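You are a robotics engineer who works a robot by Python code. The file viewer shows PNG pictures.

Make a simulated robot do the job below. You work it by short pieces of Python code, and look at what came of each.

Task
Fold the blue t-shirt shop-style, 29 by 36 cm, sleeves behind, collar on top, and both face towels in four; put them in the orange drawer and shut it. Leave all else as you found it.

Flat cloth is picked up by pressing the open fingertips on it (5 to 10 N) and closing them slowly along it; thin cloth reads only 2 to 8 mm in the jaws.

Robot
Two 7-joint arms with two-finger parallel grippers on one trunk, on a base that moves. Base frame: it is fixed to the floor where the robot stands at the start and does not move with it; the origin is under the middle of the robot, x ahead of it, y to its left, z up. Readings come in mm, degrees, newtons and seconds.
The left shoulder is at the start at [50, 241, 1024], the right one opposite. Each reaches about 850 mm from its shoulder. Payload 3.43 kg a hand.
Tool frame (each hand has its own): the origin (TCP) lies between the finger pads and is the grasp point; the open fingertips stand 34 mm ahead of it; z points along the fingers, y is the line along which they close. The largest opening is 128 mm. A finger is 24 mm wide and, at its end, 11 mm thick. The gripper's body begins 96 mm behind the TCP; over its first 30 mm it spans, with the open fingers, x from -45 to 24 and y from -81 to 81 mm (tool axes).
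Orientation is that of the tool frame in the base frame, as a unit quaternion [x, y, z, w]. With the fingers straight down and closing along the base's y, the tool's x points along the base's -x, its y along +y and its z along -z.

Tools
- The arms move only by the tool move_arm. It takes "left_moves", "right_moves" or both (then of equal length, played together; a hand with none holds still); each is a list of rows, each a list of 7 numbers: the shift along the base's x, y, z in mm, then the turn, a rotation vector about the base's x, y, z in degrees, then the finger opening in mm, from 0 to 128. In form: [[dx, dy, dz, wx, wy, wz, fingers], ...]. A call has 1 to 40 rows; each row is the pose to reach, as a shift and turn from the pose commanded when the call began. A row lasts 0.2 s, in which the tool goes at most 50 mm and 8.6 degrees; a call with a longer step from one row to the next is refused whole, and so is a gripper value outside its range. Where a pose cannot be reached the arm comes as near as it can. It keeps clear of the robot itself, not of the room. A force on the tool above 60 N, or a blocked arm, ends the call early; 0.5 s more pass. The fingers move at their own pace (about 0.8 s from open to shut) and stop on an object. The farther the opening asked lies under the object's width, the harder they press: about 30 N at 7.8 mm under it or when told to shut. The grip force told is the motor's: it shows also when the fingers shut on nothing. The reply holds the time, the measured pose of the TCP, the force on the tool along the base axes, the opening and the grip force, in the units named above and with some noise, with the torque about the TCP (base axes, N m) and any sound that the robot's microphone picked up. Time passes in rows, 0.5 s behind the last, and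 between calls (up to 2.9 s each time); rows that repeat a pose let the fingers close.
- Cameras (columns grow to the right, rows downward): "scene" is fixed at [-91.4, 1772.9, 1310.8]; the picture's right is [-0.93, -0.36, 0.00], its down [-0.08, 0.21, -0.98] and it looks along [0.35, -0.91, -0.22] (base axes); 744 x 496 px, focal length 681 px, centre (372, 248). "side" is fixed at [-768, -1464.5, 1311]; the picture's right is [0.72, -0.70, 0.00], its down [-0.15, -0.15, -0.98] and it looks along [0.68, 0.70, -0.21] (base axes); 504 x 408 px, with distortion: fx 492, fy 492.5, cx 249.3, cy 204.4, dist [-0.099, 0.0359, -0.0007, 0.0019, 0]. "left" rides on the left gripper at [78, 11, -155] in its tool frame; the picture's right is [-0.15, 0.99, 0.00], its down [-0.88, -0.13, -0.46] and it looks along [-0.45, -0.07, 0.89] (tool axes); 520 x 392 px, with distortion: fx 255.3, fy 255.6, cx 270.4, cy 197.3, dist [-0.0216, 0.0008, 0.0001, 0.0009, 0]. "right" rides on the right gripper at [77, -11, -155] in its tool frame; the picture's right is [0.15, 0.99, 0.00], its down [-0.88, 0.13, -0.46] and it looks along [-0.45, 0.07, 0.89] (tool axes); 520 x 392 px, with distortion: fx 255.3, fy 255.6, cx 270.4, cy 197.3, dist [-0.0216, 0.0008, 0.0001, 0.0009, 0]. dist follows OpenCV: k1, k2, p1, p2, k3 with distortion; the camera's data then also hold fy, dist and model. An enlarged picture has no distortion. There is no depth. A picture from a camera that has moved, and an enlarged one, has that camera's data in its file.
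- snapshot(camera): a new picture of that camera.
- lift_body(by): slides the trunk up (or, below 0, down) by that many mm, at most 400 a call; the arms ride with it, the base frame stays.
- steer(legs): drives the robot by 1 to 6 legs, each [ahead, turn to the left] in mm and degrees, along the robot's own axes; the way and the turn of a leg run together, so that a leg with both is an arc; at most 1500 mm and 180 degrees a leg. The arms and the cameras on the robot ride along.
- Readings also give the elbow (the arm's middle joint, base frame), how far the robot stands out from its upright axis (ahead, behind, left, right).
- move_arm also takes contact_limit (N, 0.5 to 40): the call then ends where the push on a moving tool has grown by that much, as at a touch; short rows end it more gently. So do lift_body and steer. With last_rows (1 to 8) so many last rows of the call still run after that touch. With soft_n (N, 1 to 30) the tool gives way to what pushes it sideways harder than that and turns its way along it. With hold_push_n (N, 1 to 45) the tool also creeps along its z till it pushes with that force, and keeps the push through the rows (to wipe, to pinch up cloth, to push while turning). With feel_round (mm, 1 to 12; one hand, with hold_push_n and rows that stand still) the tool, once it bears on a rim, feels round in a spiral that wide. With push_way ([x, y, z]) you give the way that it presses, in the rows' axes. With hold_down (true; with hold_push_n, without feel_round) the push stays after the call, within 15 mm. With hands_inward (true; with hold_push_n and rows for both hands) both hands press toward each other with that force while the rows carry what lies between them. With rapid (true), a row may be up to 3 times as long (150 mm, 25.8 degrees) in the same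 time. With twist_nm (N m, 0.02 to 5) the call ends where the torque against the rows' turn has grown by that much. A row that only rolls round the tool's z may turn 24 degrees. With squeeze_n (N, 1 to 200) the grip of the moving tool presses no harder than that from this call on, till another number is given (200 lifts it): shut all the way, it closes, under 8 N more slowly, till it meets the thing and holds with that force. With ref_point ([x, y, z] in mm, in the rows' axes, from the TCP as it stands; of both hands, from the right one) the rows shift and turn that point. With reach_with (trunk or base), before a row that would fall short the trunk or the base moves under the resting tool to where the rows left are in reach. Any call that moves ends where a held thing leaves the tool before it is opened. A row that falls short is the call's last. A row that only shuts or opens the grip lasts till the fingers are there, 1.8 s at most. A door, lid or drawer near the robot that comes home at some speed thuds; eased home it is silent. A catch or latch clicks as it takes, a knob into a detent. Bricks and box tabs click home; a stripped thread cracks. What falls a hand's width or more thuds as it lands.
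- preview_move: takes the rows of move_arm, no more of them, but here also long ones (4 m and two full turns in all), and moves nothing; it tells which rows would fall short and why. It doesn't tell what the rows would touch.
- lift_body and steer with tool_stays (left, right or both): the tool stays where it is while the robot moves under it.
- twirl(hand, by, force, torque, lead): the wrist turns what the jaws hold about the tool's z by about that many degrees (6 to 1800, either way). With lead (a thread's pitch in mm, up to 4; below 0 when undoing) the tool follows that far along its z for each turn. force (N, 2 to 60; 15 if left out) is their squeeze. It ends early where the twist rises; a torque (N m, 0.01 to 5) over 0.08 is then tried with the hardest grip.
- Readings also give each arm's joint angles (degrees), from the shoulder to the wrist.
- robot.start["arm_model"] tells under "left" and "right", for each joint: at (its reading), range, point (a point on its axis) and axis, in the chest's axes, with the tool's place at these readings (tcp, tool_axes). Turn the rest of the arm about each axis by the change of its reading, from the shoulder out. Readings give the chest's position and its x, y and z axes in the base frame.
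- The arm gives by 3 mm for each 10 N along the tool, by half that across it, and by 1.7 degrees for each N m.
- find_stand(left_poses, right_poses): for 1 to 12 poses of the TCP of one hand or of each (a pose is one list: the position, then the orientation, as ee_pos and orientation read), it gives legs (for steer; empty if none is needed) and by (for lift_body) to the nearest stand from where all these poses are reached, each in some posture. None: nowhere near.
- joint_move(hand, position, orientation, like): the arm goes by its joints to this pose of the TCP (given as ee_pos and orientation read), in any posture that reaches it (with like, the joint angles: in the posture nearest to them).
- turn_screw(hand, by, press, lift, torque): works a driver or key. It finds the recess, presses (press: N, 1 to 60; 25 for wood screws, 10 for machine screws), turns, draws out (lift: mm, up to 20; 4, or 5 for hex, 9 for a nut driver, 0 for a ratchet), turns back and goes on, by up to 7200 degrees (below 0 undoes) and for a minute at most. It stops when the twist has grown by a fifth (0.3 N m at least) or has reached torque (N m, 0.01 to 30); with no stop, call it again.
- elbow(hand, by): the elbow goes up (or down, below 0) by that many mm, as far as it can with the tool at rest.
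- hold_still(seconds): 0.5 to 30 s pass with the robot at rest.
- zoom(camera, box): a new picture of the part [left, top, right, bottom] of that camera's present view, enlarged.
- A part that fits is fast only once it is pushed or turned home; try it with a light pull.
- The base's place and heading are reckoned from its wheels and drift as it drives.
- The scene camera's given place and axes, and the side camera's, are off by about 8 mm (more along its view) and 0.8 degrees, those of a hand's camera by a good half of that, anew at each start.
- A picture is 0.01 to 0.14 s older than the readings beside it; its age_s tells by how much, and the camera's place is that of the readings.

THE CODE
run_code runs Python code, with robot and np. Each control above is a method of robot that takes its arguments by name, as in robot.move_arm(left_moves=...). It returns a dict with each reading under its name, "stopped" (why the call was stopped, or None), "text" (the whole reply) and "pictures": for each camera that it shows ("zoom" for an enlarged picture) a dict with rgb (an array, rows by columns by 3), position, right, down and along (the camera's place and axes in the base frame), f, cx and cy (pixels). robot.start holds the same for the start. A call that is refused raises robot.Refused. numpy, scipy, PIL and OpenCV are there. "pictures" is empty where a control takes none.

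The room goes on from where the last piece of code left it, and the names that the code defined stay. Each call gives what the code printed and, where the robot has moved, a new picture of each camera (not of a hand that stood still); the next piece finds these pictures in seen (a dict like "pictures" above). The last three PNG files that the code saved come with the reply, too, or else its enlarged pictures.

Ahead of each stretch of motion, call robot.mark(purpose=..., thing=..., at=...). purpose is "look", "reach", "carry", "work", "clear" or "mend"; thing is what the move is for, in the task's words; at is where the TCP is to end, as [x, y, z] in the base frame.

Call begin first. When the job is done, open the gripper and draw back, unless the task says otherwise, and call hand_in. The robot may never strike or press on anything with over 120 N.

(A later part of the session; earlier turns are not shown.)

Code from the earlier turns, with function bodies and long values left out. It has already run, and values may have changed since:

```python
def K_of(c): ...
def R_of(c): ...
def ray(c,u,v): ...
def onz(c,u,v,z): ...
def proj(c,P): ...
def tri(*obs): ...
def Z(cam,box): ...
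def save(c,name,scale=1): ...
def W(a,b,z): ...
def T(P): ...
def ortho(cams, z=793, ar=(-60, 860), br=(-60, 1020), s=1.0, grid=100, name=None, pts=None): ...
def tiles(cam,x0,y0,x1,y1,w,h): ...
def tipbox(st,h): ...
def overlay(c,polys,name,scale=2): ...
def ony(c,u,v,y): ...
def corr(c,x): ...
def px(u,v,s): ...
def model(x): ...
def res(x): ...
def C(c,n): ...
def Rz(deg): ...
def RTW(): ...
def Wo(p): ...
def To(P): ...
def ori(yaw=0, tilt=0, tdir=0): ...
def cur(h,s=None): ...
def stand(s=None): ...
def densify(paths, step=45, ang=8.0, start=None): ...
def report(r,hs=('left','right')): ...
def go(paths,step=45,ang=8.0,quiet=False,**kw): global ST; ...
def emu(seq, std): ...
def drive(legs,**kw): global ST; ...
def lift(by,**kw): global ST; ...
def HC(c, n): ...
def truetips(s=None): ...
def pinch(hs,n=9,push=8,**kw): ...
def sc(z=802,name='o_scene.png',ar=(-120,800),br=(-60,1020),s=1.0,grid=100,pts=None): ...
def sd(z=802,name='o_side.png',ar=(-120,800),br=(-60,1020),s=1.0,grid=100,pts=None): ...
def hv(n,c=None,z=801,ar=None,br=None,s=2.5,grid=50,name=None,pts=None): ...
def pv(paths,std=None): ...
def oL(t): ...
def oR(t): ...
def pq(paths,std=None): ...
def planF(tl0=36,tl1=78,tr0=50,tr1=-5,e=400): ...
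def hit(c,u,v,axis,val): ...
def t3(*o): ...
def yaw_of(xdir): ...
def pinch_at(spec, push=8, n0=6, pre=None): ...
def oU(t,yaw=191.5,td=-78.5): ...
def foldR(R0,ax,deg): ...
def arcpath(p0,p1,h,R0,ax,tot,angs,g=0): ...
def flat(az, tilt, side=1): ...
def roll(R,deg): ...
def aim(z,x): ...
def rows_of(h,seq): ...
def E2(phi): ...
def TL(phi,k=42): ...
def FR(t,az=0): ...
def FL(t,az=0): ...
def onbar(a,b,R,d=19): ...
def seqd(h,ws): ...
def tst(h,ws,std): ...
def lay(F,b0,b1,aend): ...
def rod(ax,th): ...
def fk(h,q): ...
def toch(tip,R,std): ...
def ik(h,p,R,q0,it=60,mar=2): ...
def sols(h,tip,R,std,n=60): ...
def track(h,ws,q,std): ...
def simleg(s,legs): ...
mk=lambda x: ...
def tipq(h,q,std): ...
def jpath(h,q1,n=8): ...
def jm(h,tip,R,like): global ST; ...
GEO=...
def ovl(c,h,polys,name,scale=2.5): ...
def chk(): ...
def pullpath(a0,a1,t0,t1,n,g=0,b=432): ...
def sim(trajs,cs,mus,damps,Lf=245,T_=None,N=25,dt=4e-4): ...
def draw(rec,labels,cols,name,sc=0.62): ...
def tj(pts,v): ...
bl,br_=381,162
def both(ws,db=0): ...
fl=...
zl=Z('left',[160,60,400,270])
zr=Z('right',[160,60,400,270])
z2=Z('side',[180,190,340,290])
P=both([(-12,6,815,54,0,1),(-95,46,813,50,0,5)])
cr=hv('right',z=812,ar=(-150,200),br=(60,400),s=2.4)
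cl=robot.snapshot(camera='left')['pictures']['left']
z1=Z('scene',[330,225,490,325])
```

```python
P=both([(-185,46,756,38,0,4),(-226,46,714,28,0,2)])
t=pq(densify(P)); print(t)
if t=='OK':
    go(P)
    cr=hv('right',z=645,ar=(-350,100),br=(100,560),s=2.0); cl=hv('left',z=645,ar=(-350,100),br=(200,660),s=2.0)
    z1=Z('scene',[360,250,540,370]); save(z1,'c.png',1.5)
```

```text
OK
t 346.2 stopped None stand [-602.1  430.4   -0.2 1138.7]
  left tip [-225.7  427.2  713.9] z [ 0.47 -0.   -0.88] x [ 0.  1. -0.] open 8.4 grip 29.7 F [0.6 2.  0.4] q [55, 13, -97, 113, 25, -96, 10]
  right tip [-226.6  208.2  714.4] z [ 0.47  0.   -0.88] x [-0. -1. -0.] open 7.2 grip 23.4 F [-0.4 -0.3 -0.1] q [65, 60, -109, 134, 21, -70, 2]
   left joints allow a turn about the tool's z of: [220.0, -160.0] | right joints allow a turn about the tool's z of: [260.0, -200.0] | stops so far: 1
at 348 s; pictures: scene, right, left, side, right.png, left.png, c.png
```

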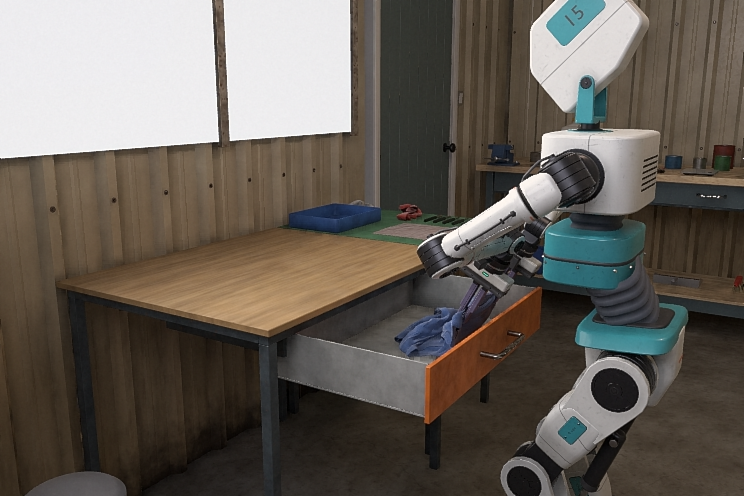

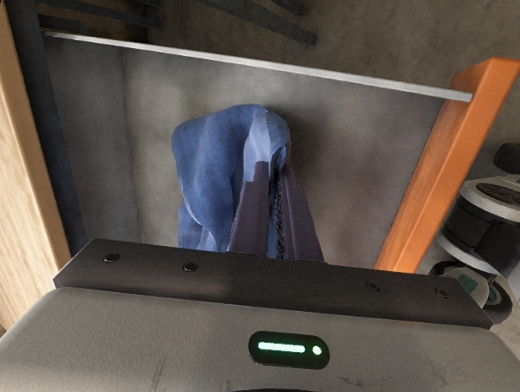

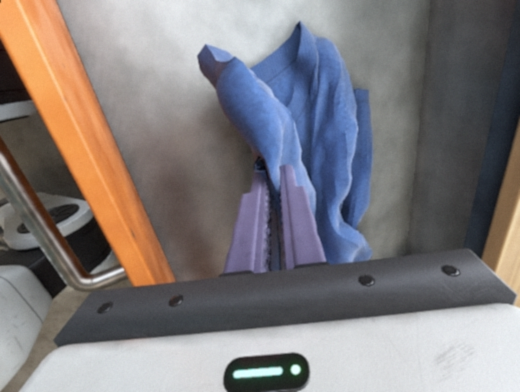

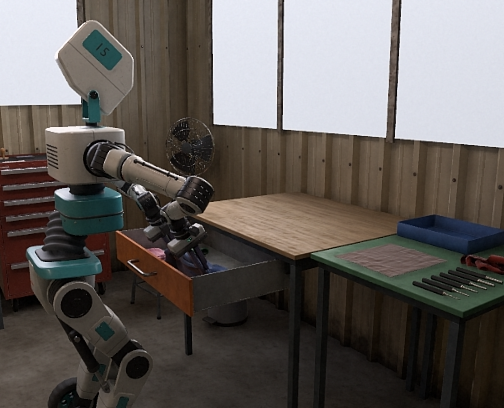

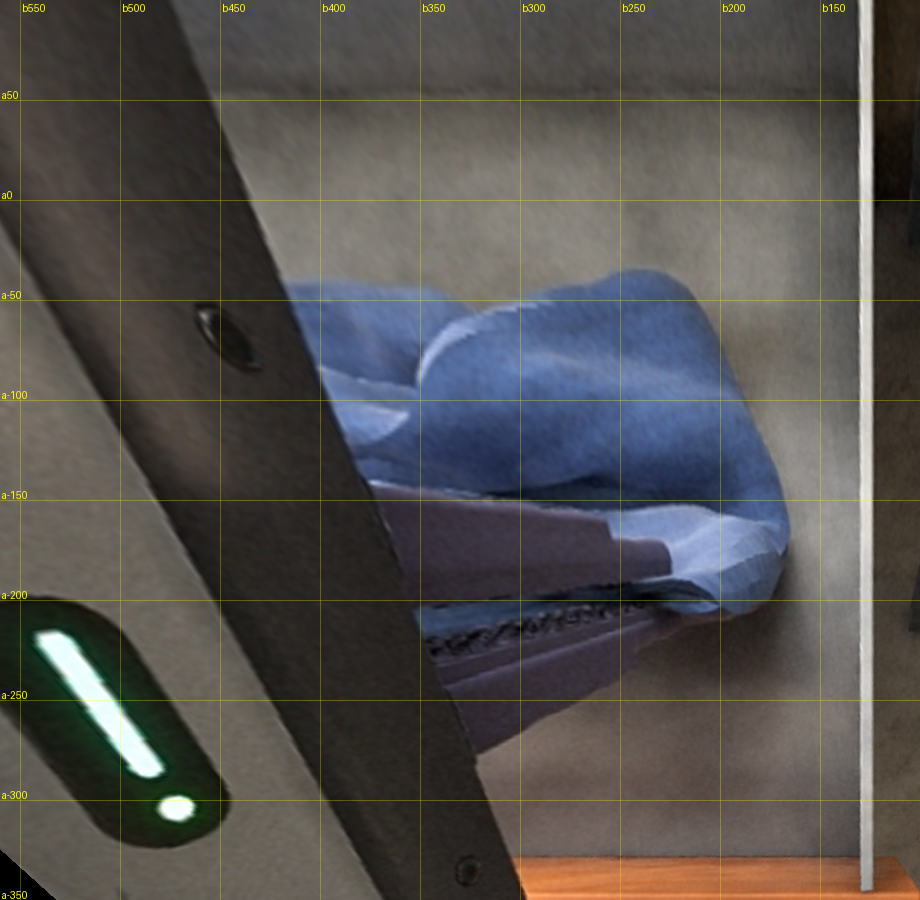

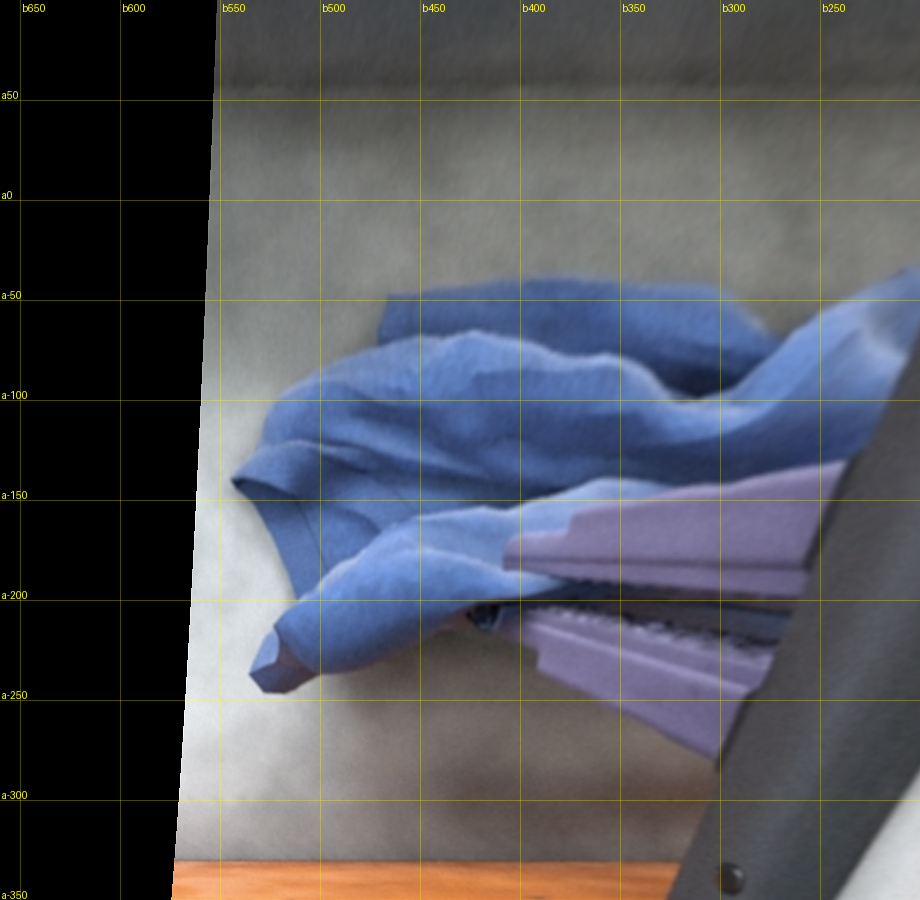

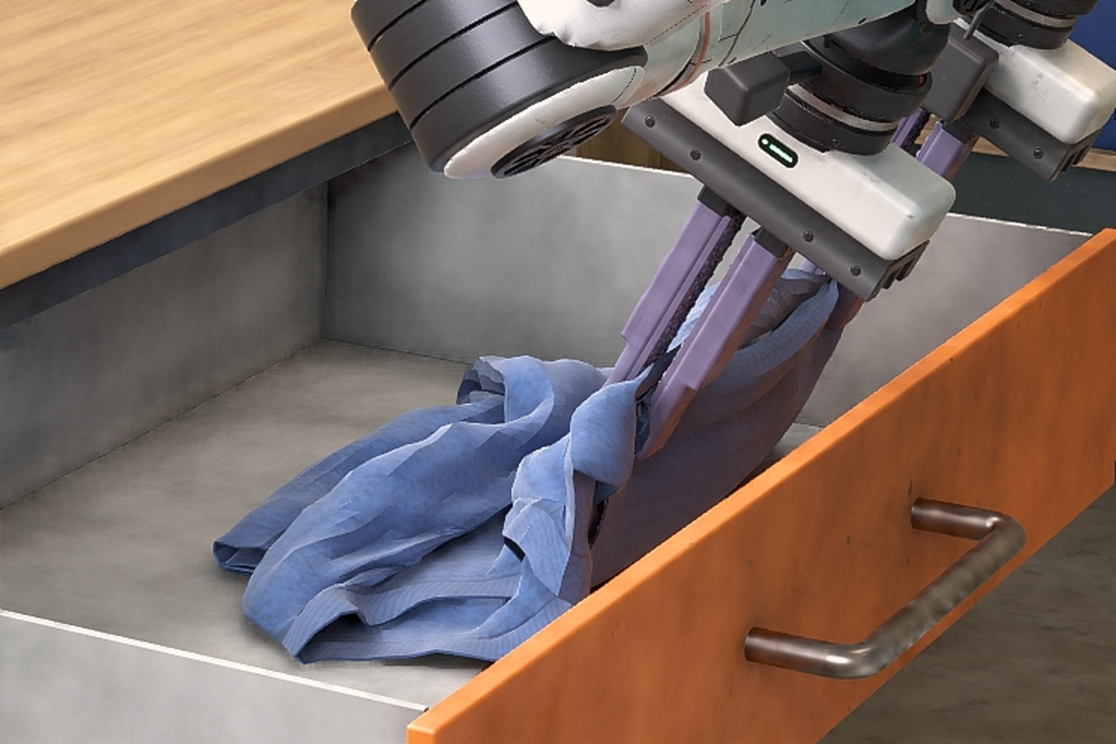

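```python
zl=Z('left',[180,0,440,280]); zr=Z('right',[130,80,350,270]); save(zl,'a.png',2); save(zr,'b.png',2)
z1=Z('scene',[385,290,485,365]); save(z1,'c.png',1.7)
```

```text
at 352 s; pictures: a.png, b.png, c.png
```

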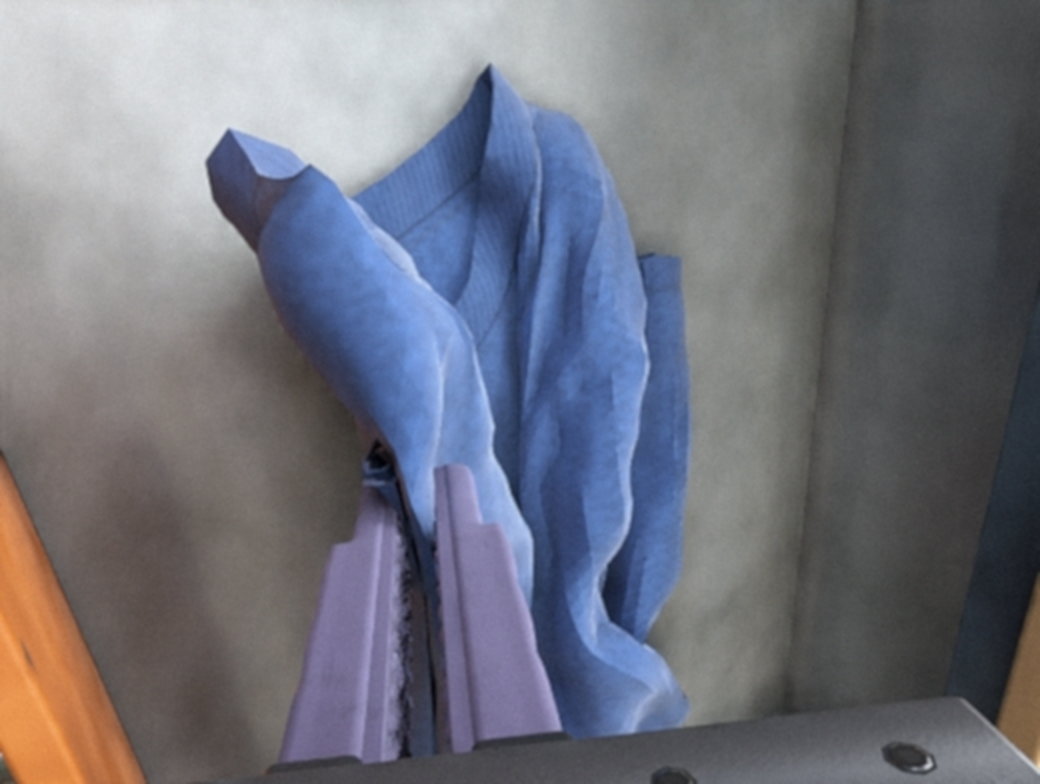

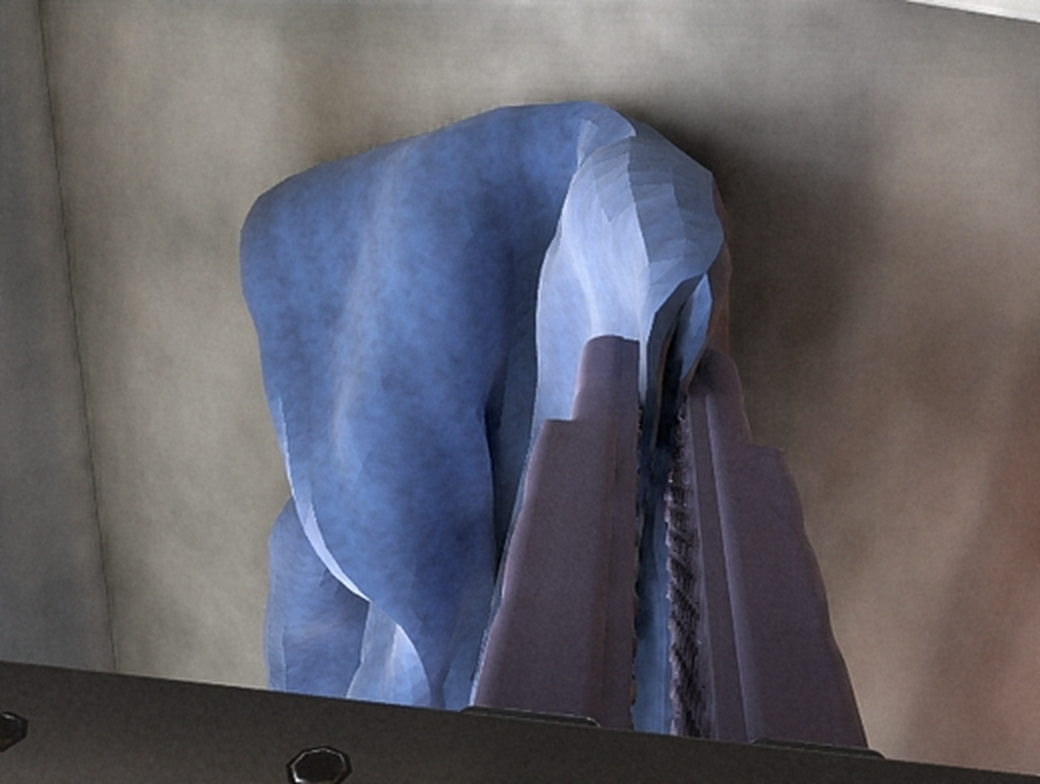

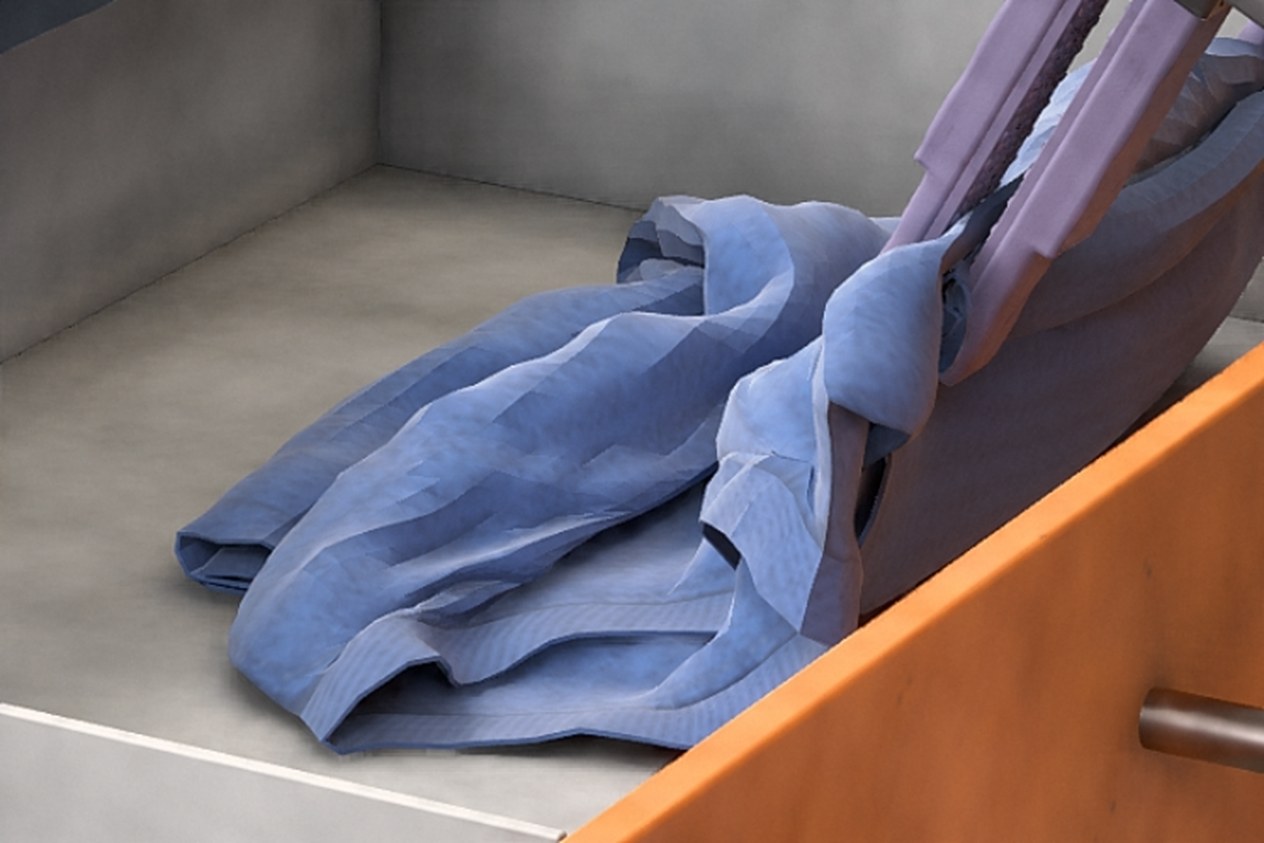

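```python
P=both([(-256,46,688,17,0,3),(-275,46,660,6,0,3),(-277,46,649,4,0,1)])
t=pq(densify(P)); print(t)
if t=='OK':
    go(P)
    cr=hv('right',z=645,ar=(-350,100),br=(100,560),s=2.0); cl=hv('left',z=645,ar=(-350,100),br=(200,660),s=2.0)
    z1=Z('scene',[385,290,505,370]); save(z1,'c.png',1.6)
```

```text
OK
t 355.1 stopped None stand [-602.1  430.4   -0.2 1139.5]
  left tip [-277.1  427.   650.3] z [ 0.07 -0.01 -1.  ] x [ 0.    1.   -0.01] open 8.4 grip 30.2 F [0.6 2.8 0.9] q [51, 14, -91, 101, 46, -87, -2]
  right tip [-276.3  208.4  649.5] z [ 0.07 -0.   -1.  ] x [ 0. -1.  0.] open 7.2 grip 23.2 F [-0.6  1.   2.5] q [66, 54, -108, 119, 52, -65, -13]
   left joints allow a turn about the tool's z of: [190.0, -190.0] | right joints allow a turn about the tool's z of: [200.0, -180.0] | stops so far: 1
at 355 s; pictures: scene, right, left, side, right.png, left.png, c.png
```

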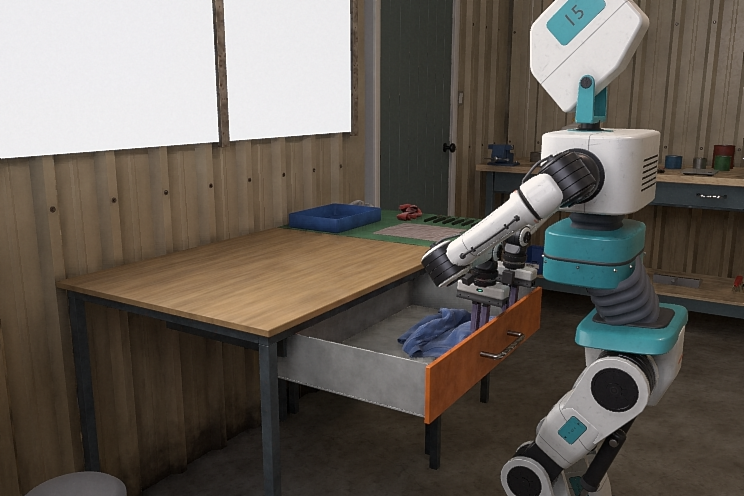

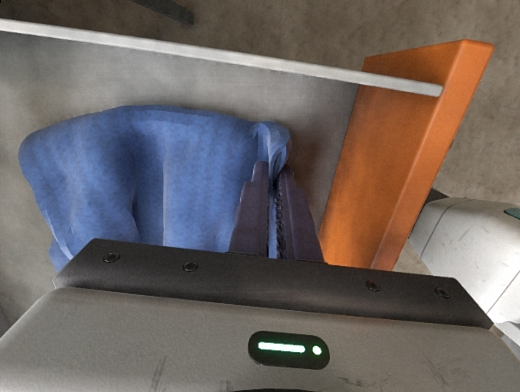

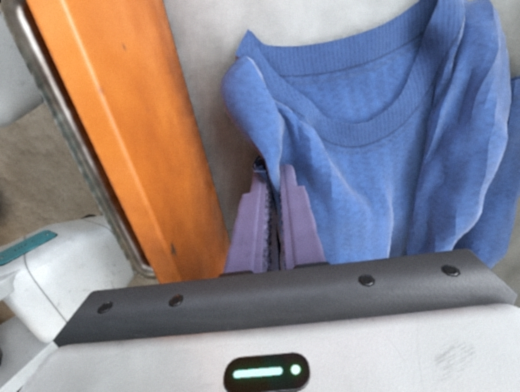

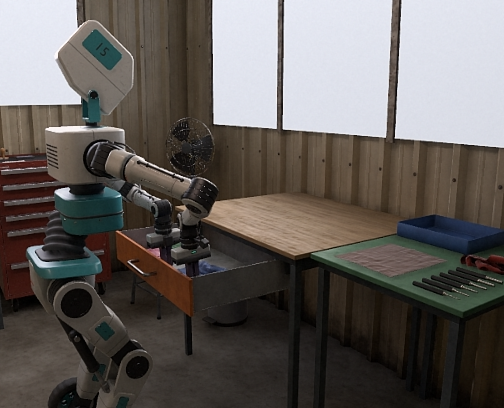

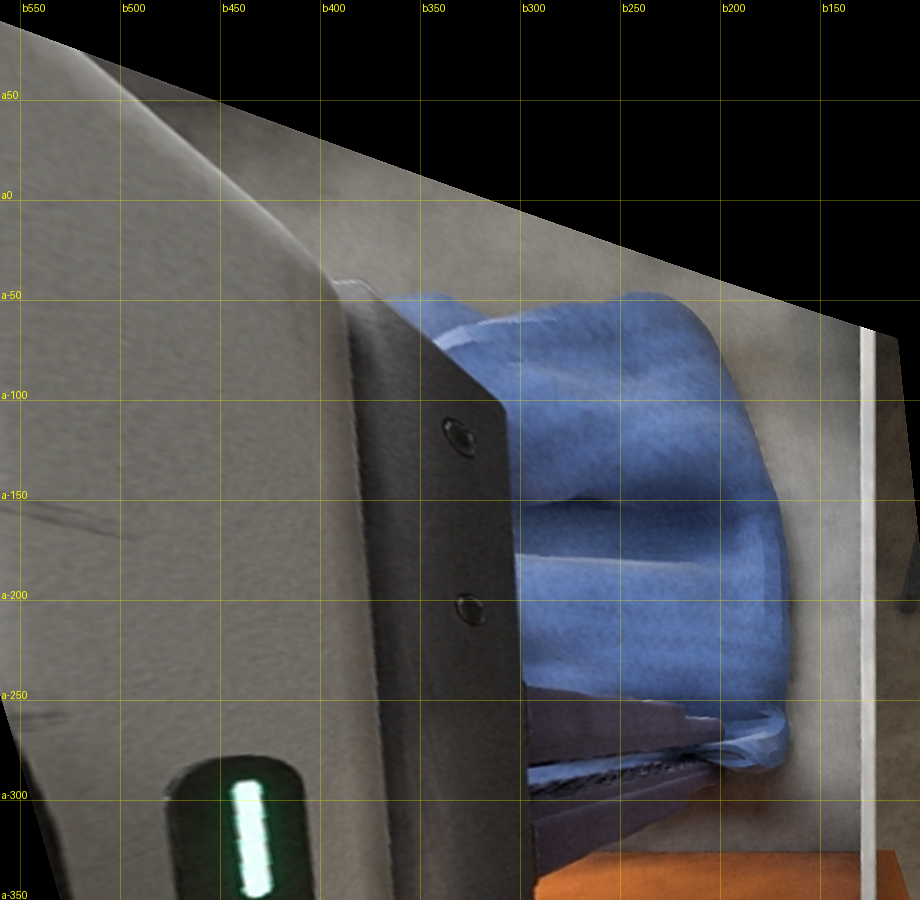

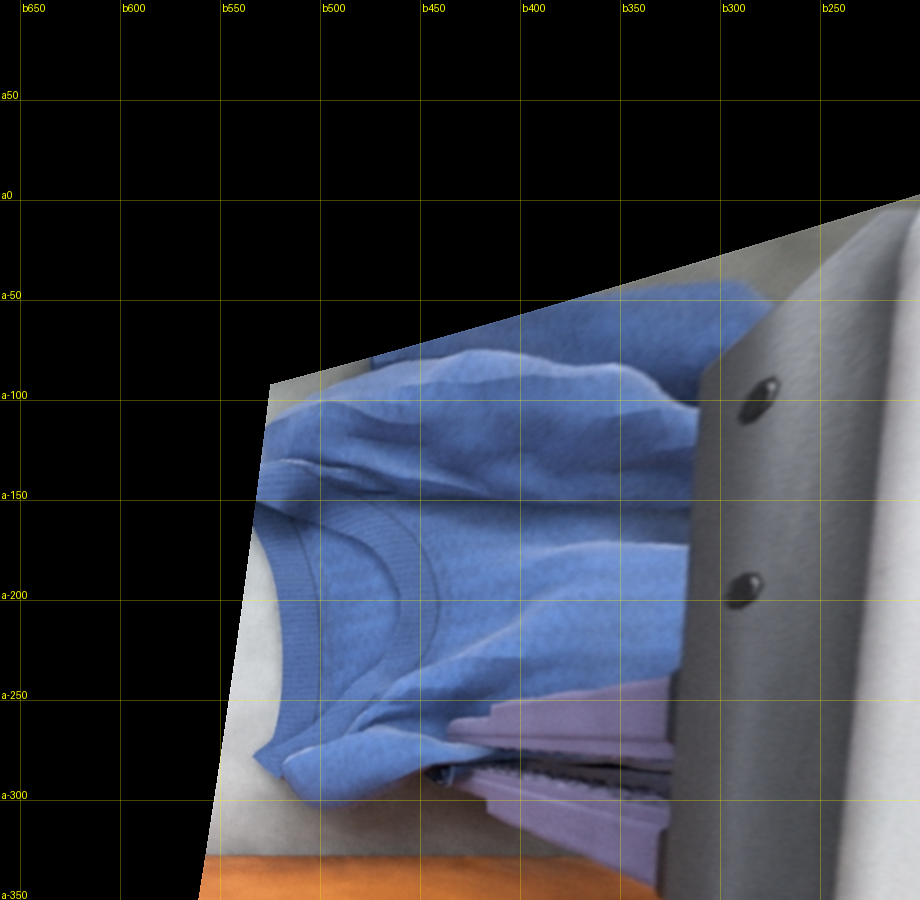

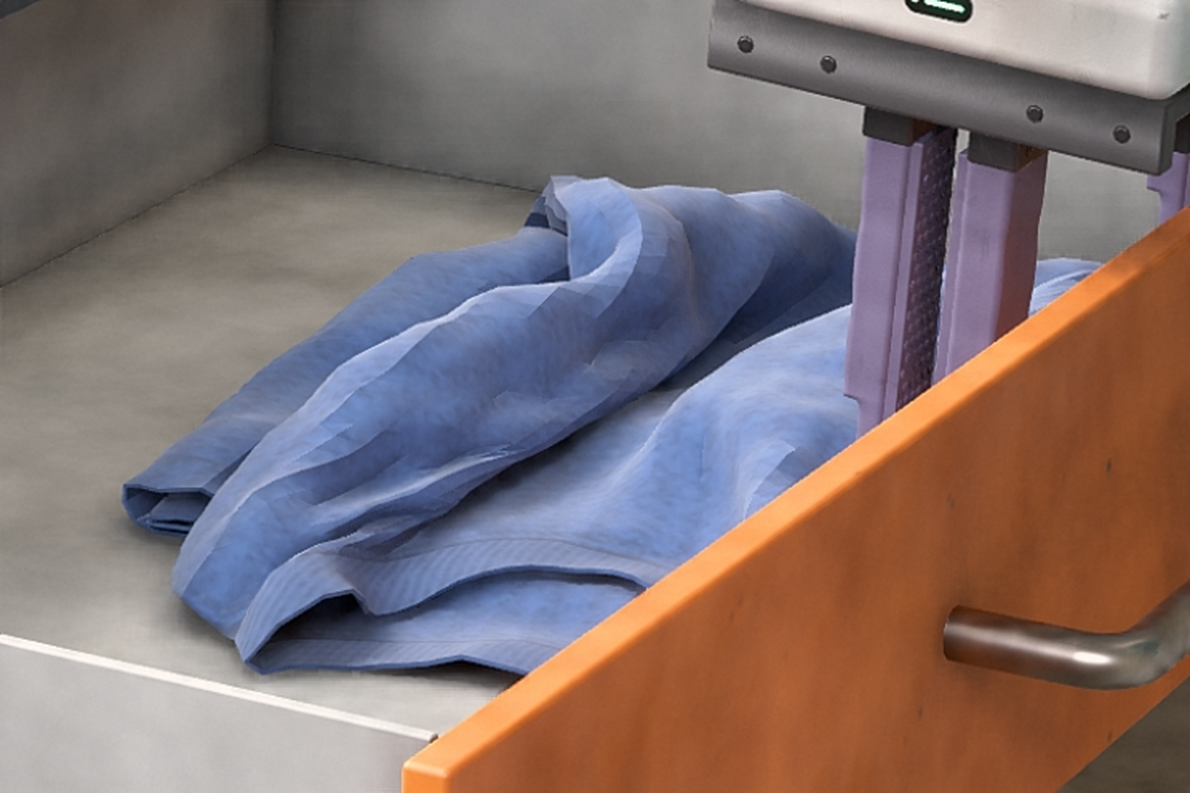

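```python
P={'right':[((-286,208,652),FR(1),26,3),((-288,208,668),FR(0),26,2),((-280,208,705),FR(3),26,1),((-170,222,725),FR(16),12,3),((-90,232,700),FR(24),8,3)]}
full={'right':P['right']+[((-88,232,640),FR(24),8),((-52,190,640),FR(24),8)]}
t=pq(densify(full)); print(t)
if t=='OK':
    robot.mark(purpose='mend',thing='blue t-shirt (far corner)',at=Wo([-68,192,672]).tolist())
    go(P)
    cr=hv('right',z=655,ar=(-340,60),br=(110,420),s=2.4,grid=25); save(cr,'a.png',2)
    z1=Z('scene',[385,290,505,370]); save(z1,'c.png',1.6)
```

```text
OK
t 358.5 stopped None stand [-602.1  430.4   -0.2 1138.7]
  right tip [-90.5 232.  699.1] z [ 0.41  0.01 -0.91] x [-0.   -1.   -0.01] open 8.4 grip 0.1 F [-1.4 -0.4 -0.3] q [72, 44, -103, 104, 45, -60, -14]
   right joints allow a turn about the tool's z of: [250.0, -180.0] | stops so far: 1
at 359 s; pictures: scene, right, side, right.png, a.png, c.png
```

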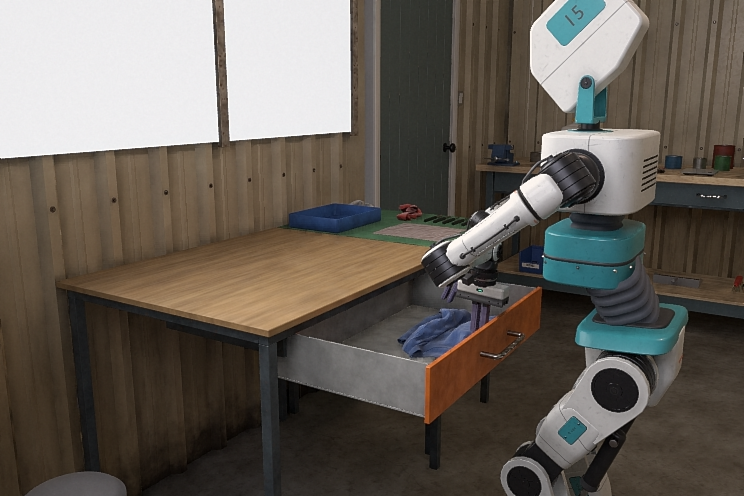

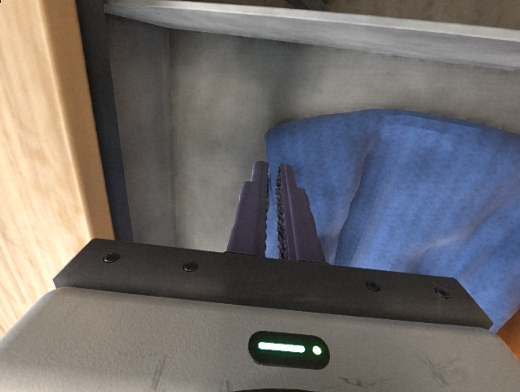

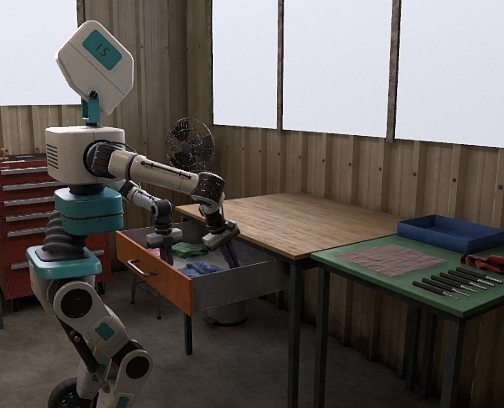

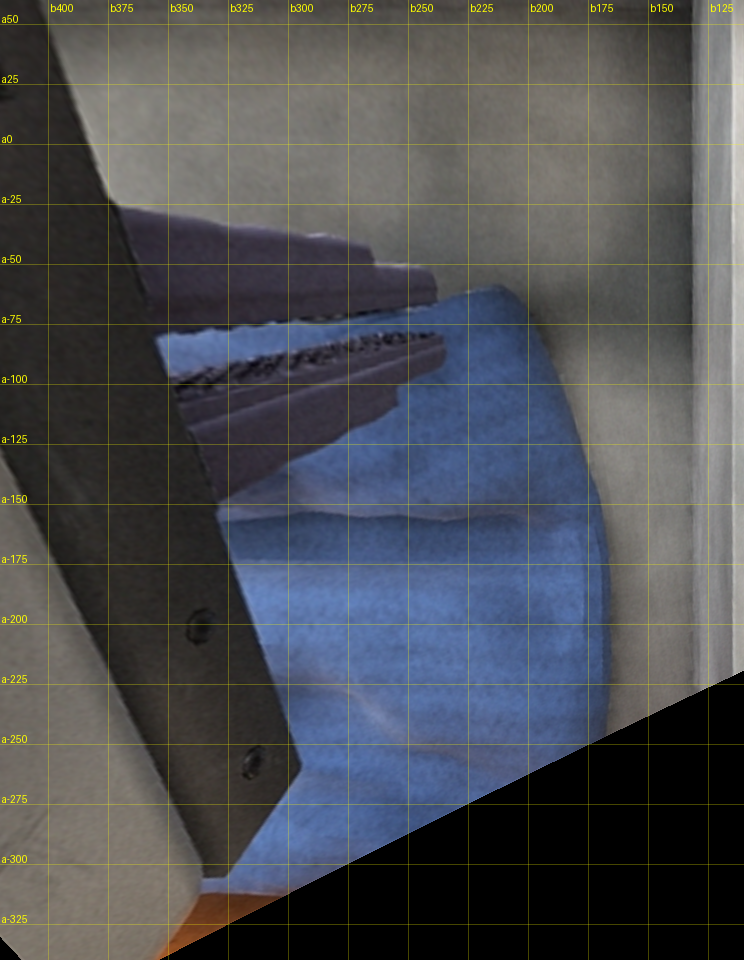

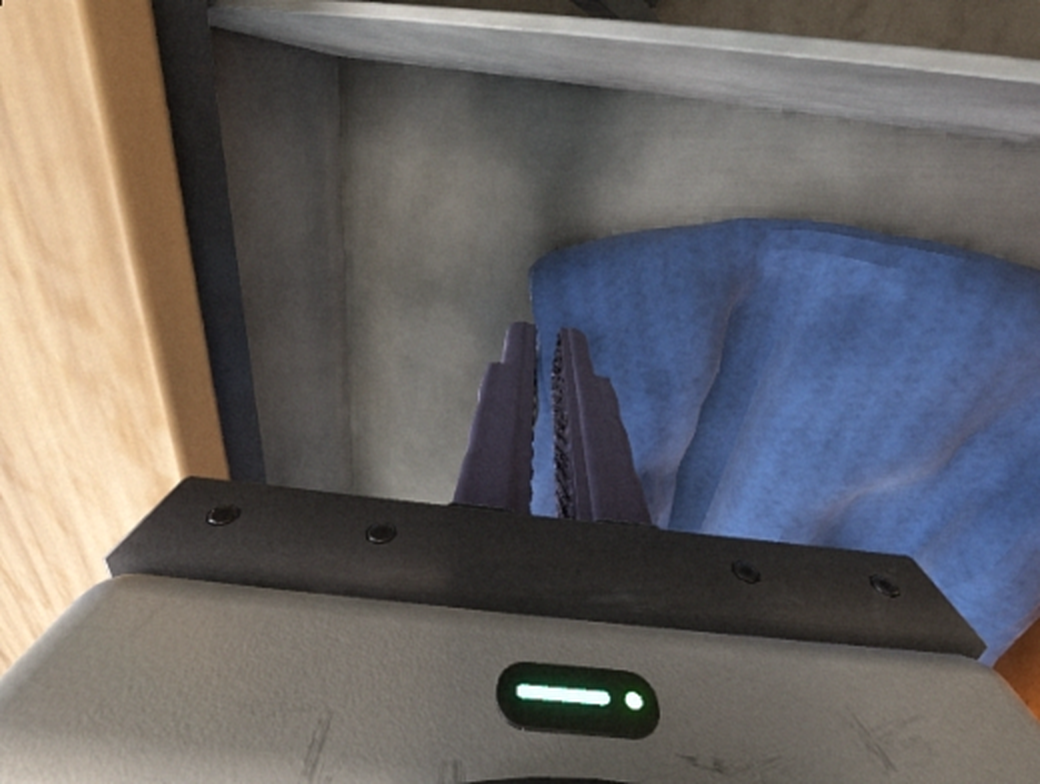

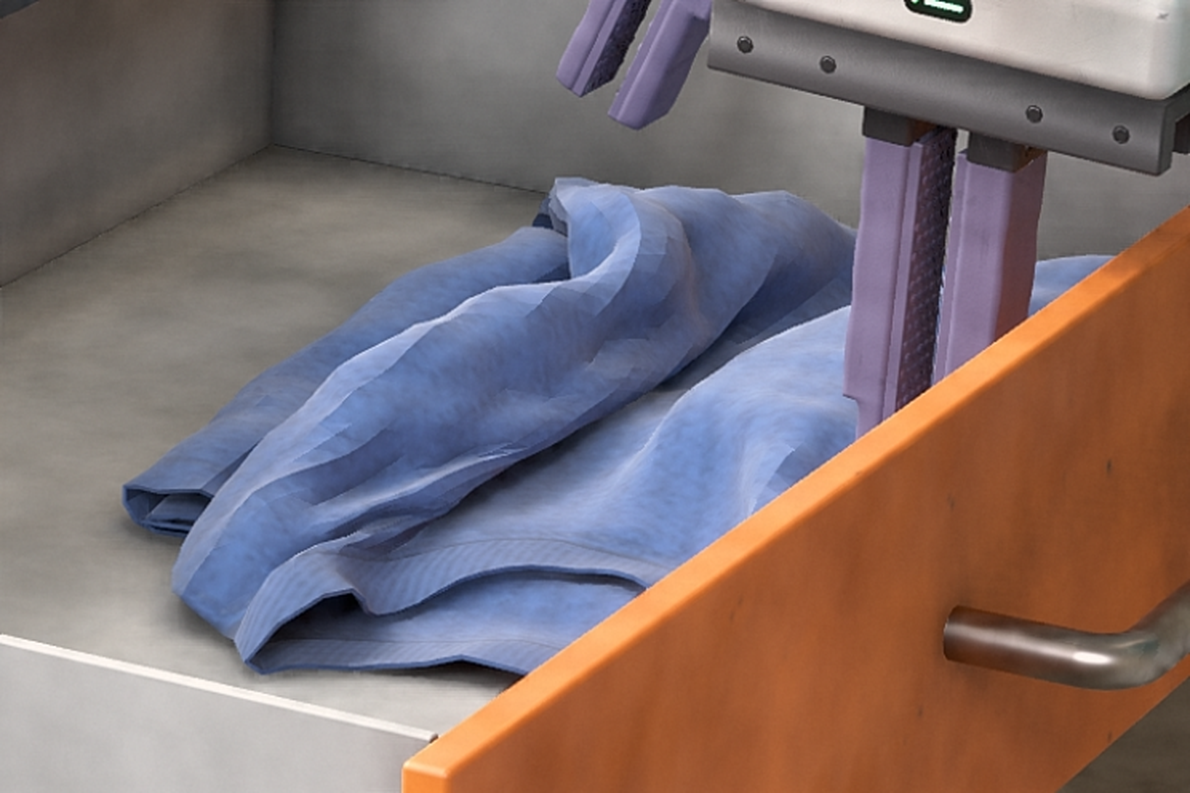

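```python
R24=FR(24)
go({'right':[((-83,226,652),R24,8,3)]})
go({'right':[((-83,226,652),R24,8,6),((-46,185,652),R24,8,7)]},hold_push_n=5,push_way=[0,0,-1])
cr=hv('right',z=650,ar=(-340,60),br=(110,420),s=2.4,grid=25); cl=hv('left',z=650,ar=(-350,0),br=(250,600),s=2.4,grid=25)
z1=Z('scene',[385,290,505,370]); save(z1,'c.png',1.6)
```

```text
t 360.2 stopped None stand [-602.1  430.4   -0.2 1138.7]
  right tip [-83.1 225.1 652.2] z [ 0.41 -0.   -0.91] x [ 0. -1.  0.] open 0.9 grip 0.1 F [-1.5 -0.6 -0.2] q [67, 42, -104, 96, 42, -55, -15]
   right joints allow a turn about the tool's z of: [260.0, -180.0] | stops so far: 1
t 363.3 stopped None stand [-602.1  430.4   -0.2 1138.7]
  right tip [-46.9 188.8 642.4] z [ 0.41  0.01 -0.91] x [ 0.   -1.   -0.01] open 7.5 grip 0.1 F [-3.4  1.4  5.3] q [67, 42, -104, 86, 48, -48, -25]
   right joints allow a turn about the tool's z of: [270.0, -170.0] | stops so far: 1
at 364 s; pictures: scene, right, side, right.png, left.png, c.png
```

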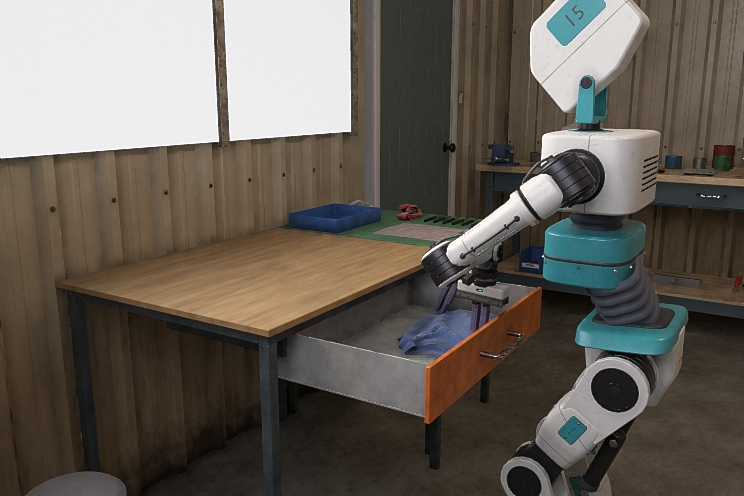

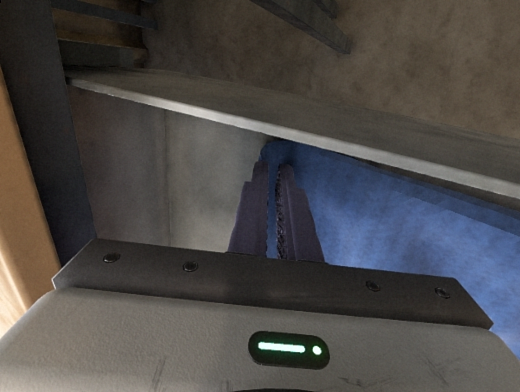

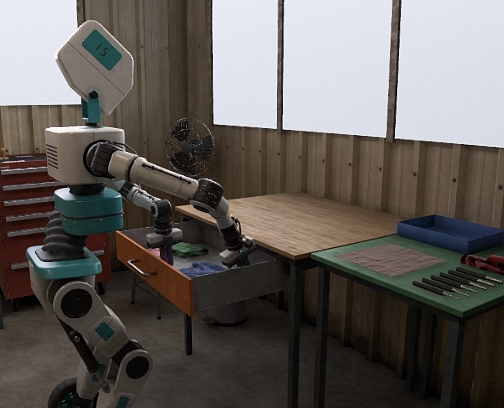

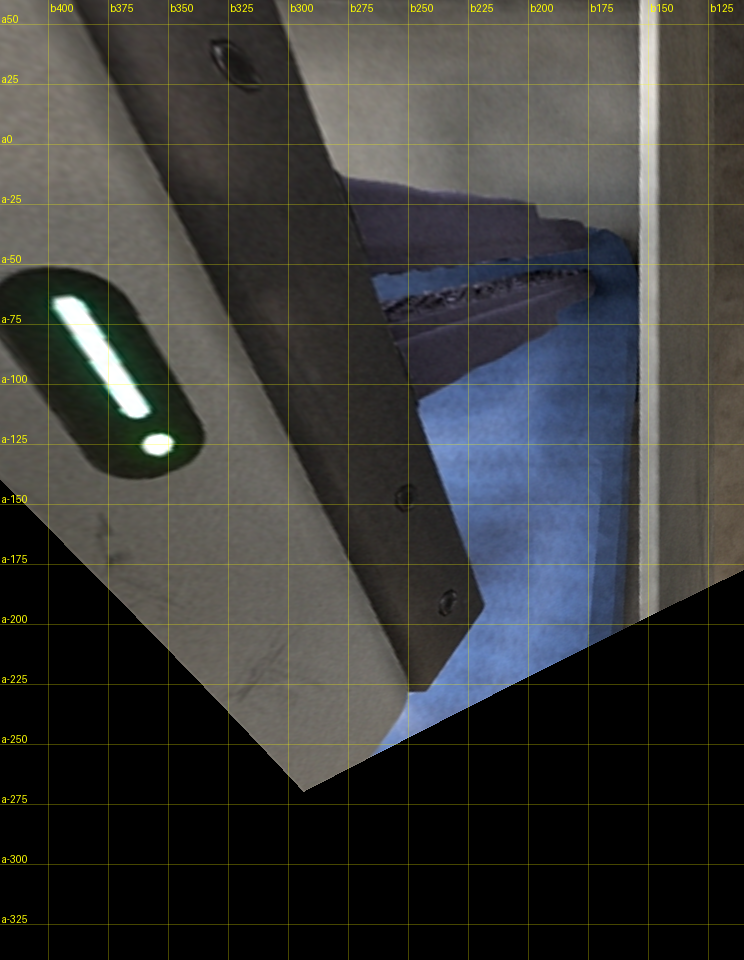

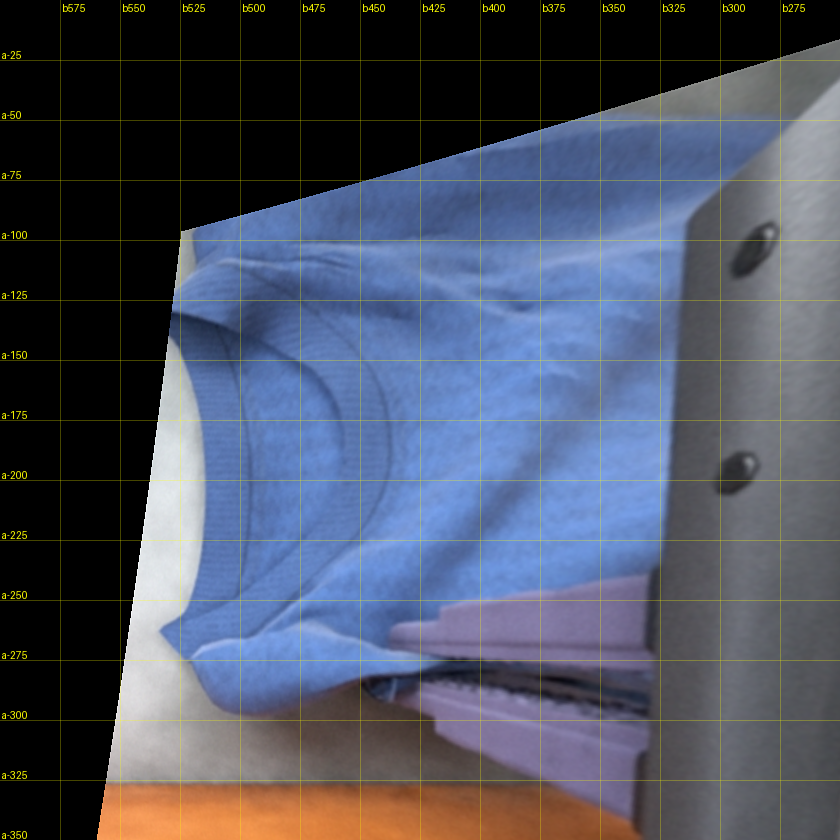

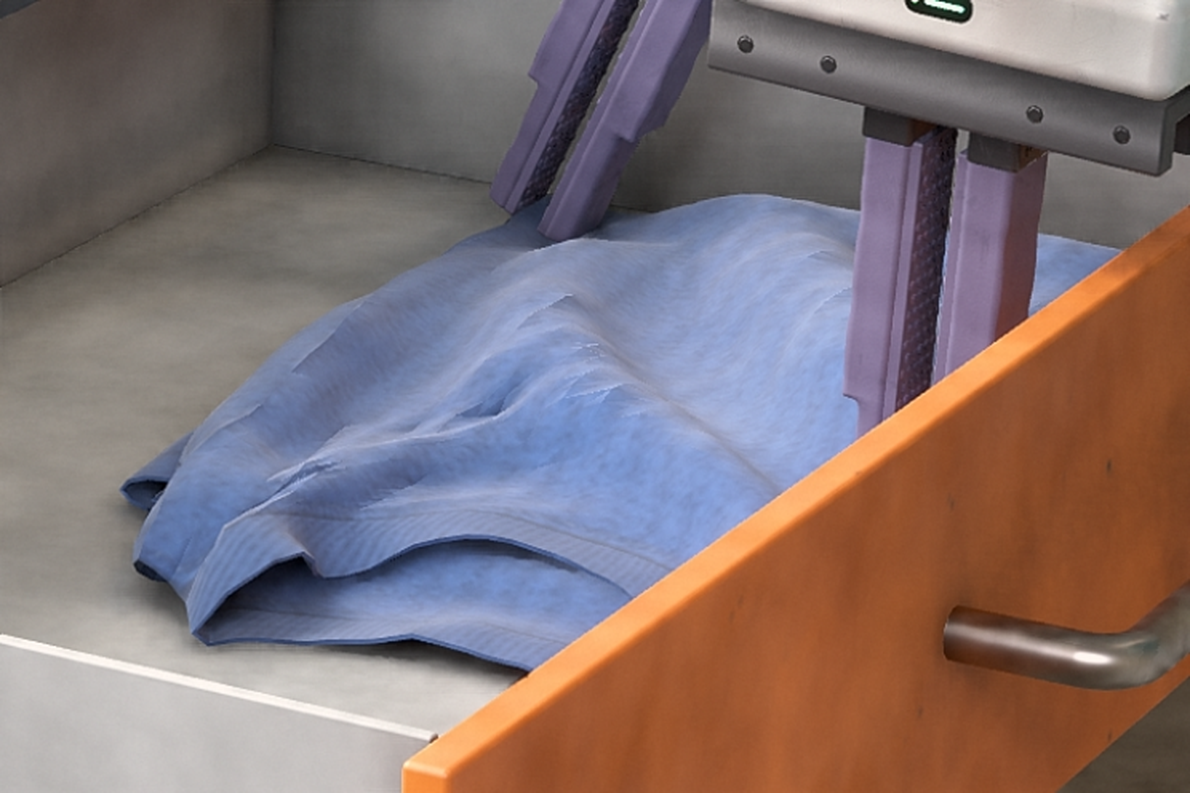

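```python
P={'left':[((-286,427,652),FL(1),26,3),((-288,427,668),FL(0),26,2),((-282,430,705),FL(2),30,1),((-190,470,800),FL(8),60,3)],
   'right':[((-50,189,658),R24,8,3),((-58,192,680),R24,20,2),((-75,198,705),FR(22),30,1),((-170,215,805),FR(10),60,3)]}
t=pq(densify(P)); print(t)
if t=='OK':
    robot.mark(purpose='clear',thing='blue t-shirt',at=Wo([-195,470,834]).tolist())
    go(P)
    cr=hv('right',z=648,ar=(-350,40),br=(110,600),s=2.2,grid=50); cl=hv('left',z=648,ar=(-350,40),br=(110,700),s=2.2,grid=50)
    z1=Z('scene',[385,290,505,370]); save(z1,'c.png',1.6)
```

```text
OK
t 370.5 stopped None stand [-602.   430.4   -0.2 1138.6]
  left tip [-191.1  470.   798.9] z [ 0.14  0.01 -0.99] x [-0.    1.    0.01] open 60.3 grip 0.0 F [-1.8  0.7 -2.5] q [66, 20, -78, 107, 62, -99, -8]
  right tip [-168.2  211.7  801.8] z [ 0.18 -0.01 -0.98] x [ 0.   -1.    0.01] open 59.7 grip 0.1 F [-0.9  0.2 -0.3] q [85, 54, -98, 118, 72, -77, -23]
   left joints allow a turn about the tool's z of: [170.0, -190.0] | right joints allow a turn about the tool's z of: [200.0, -150.0] | stops so far: 1
at 371 s; pictures: scene, right, left, side, right.png, left.png, c.png
```

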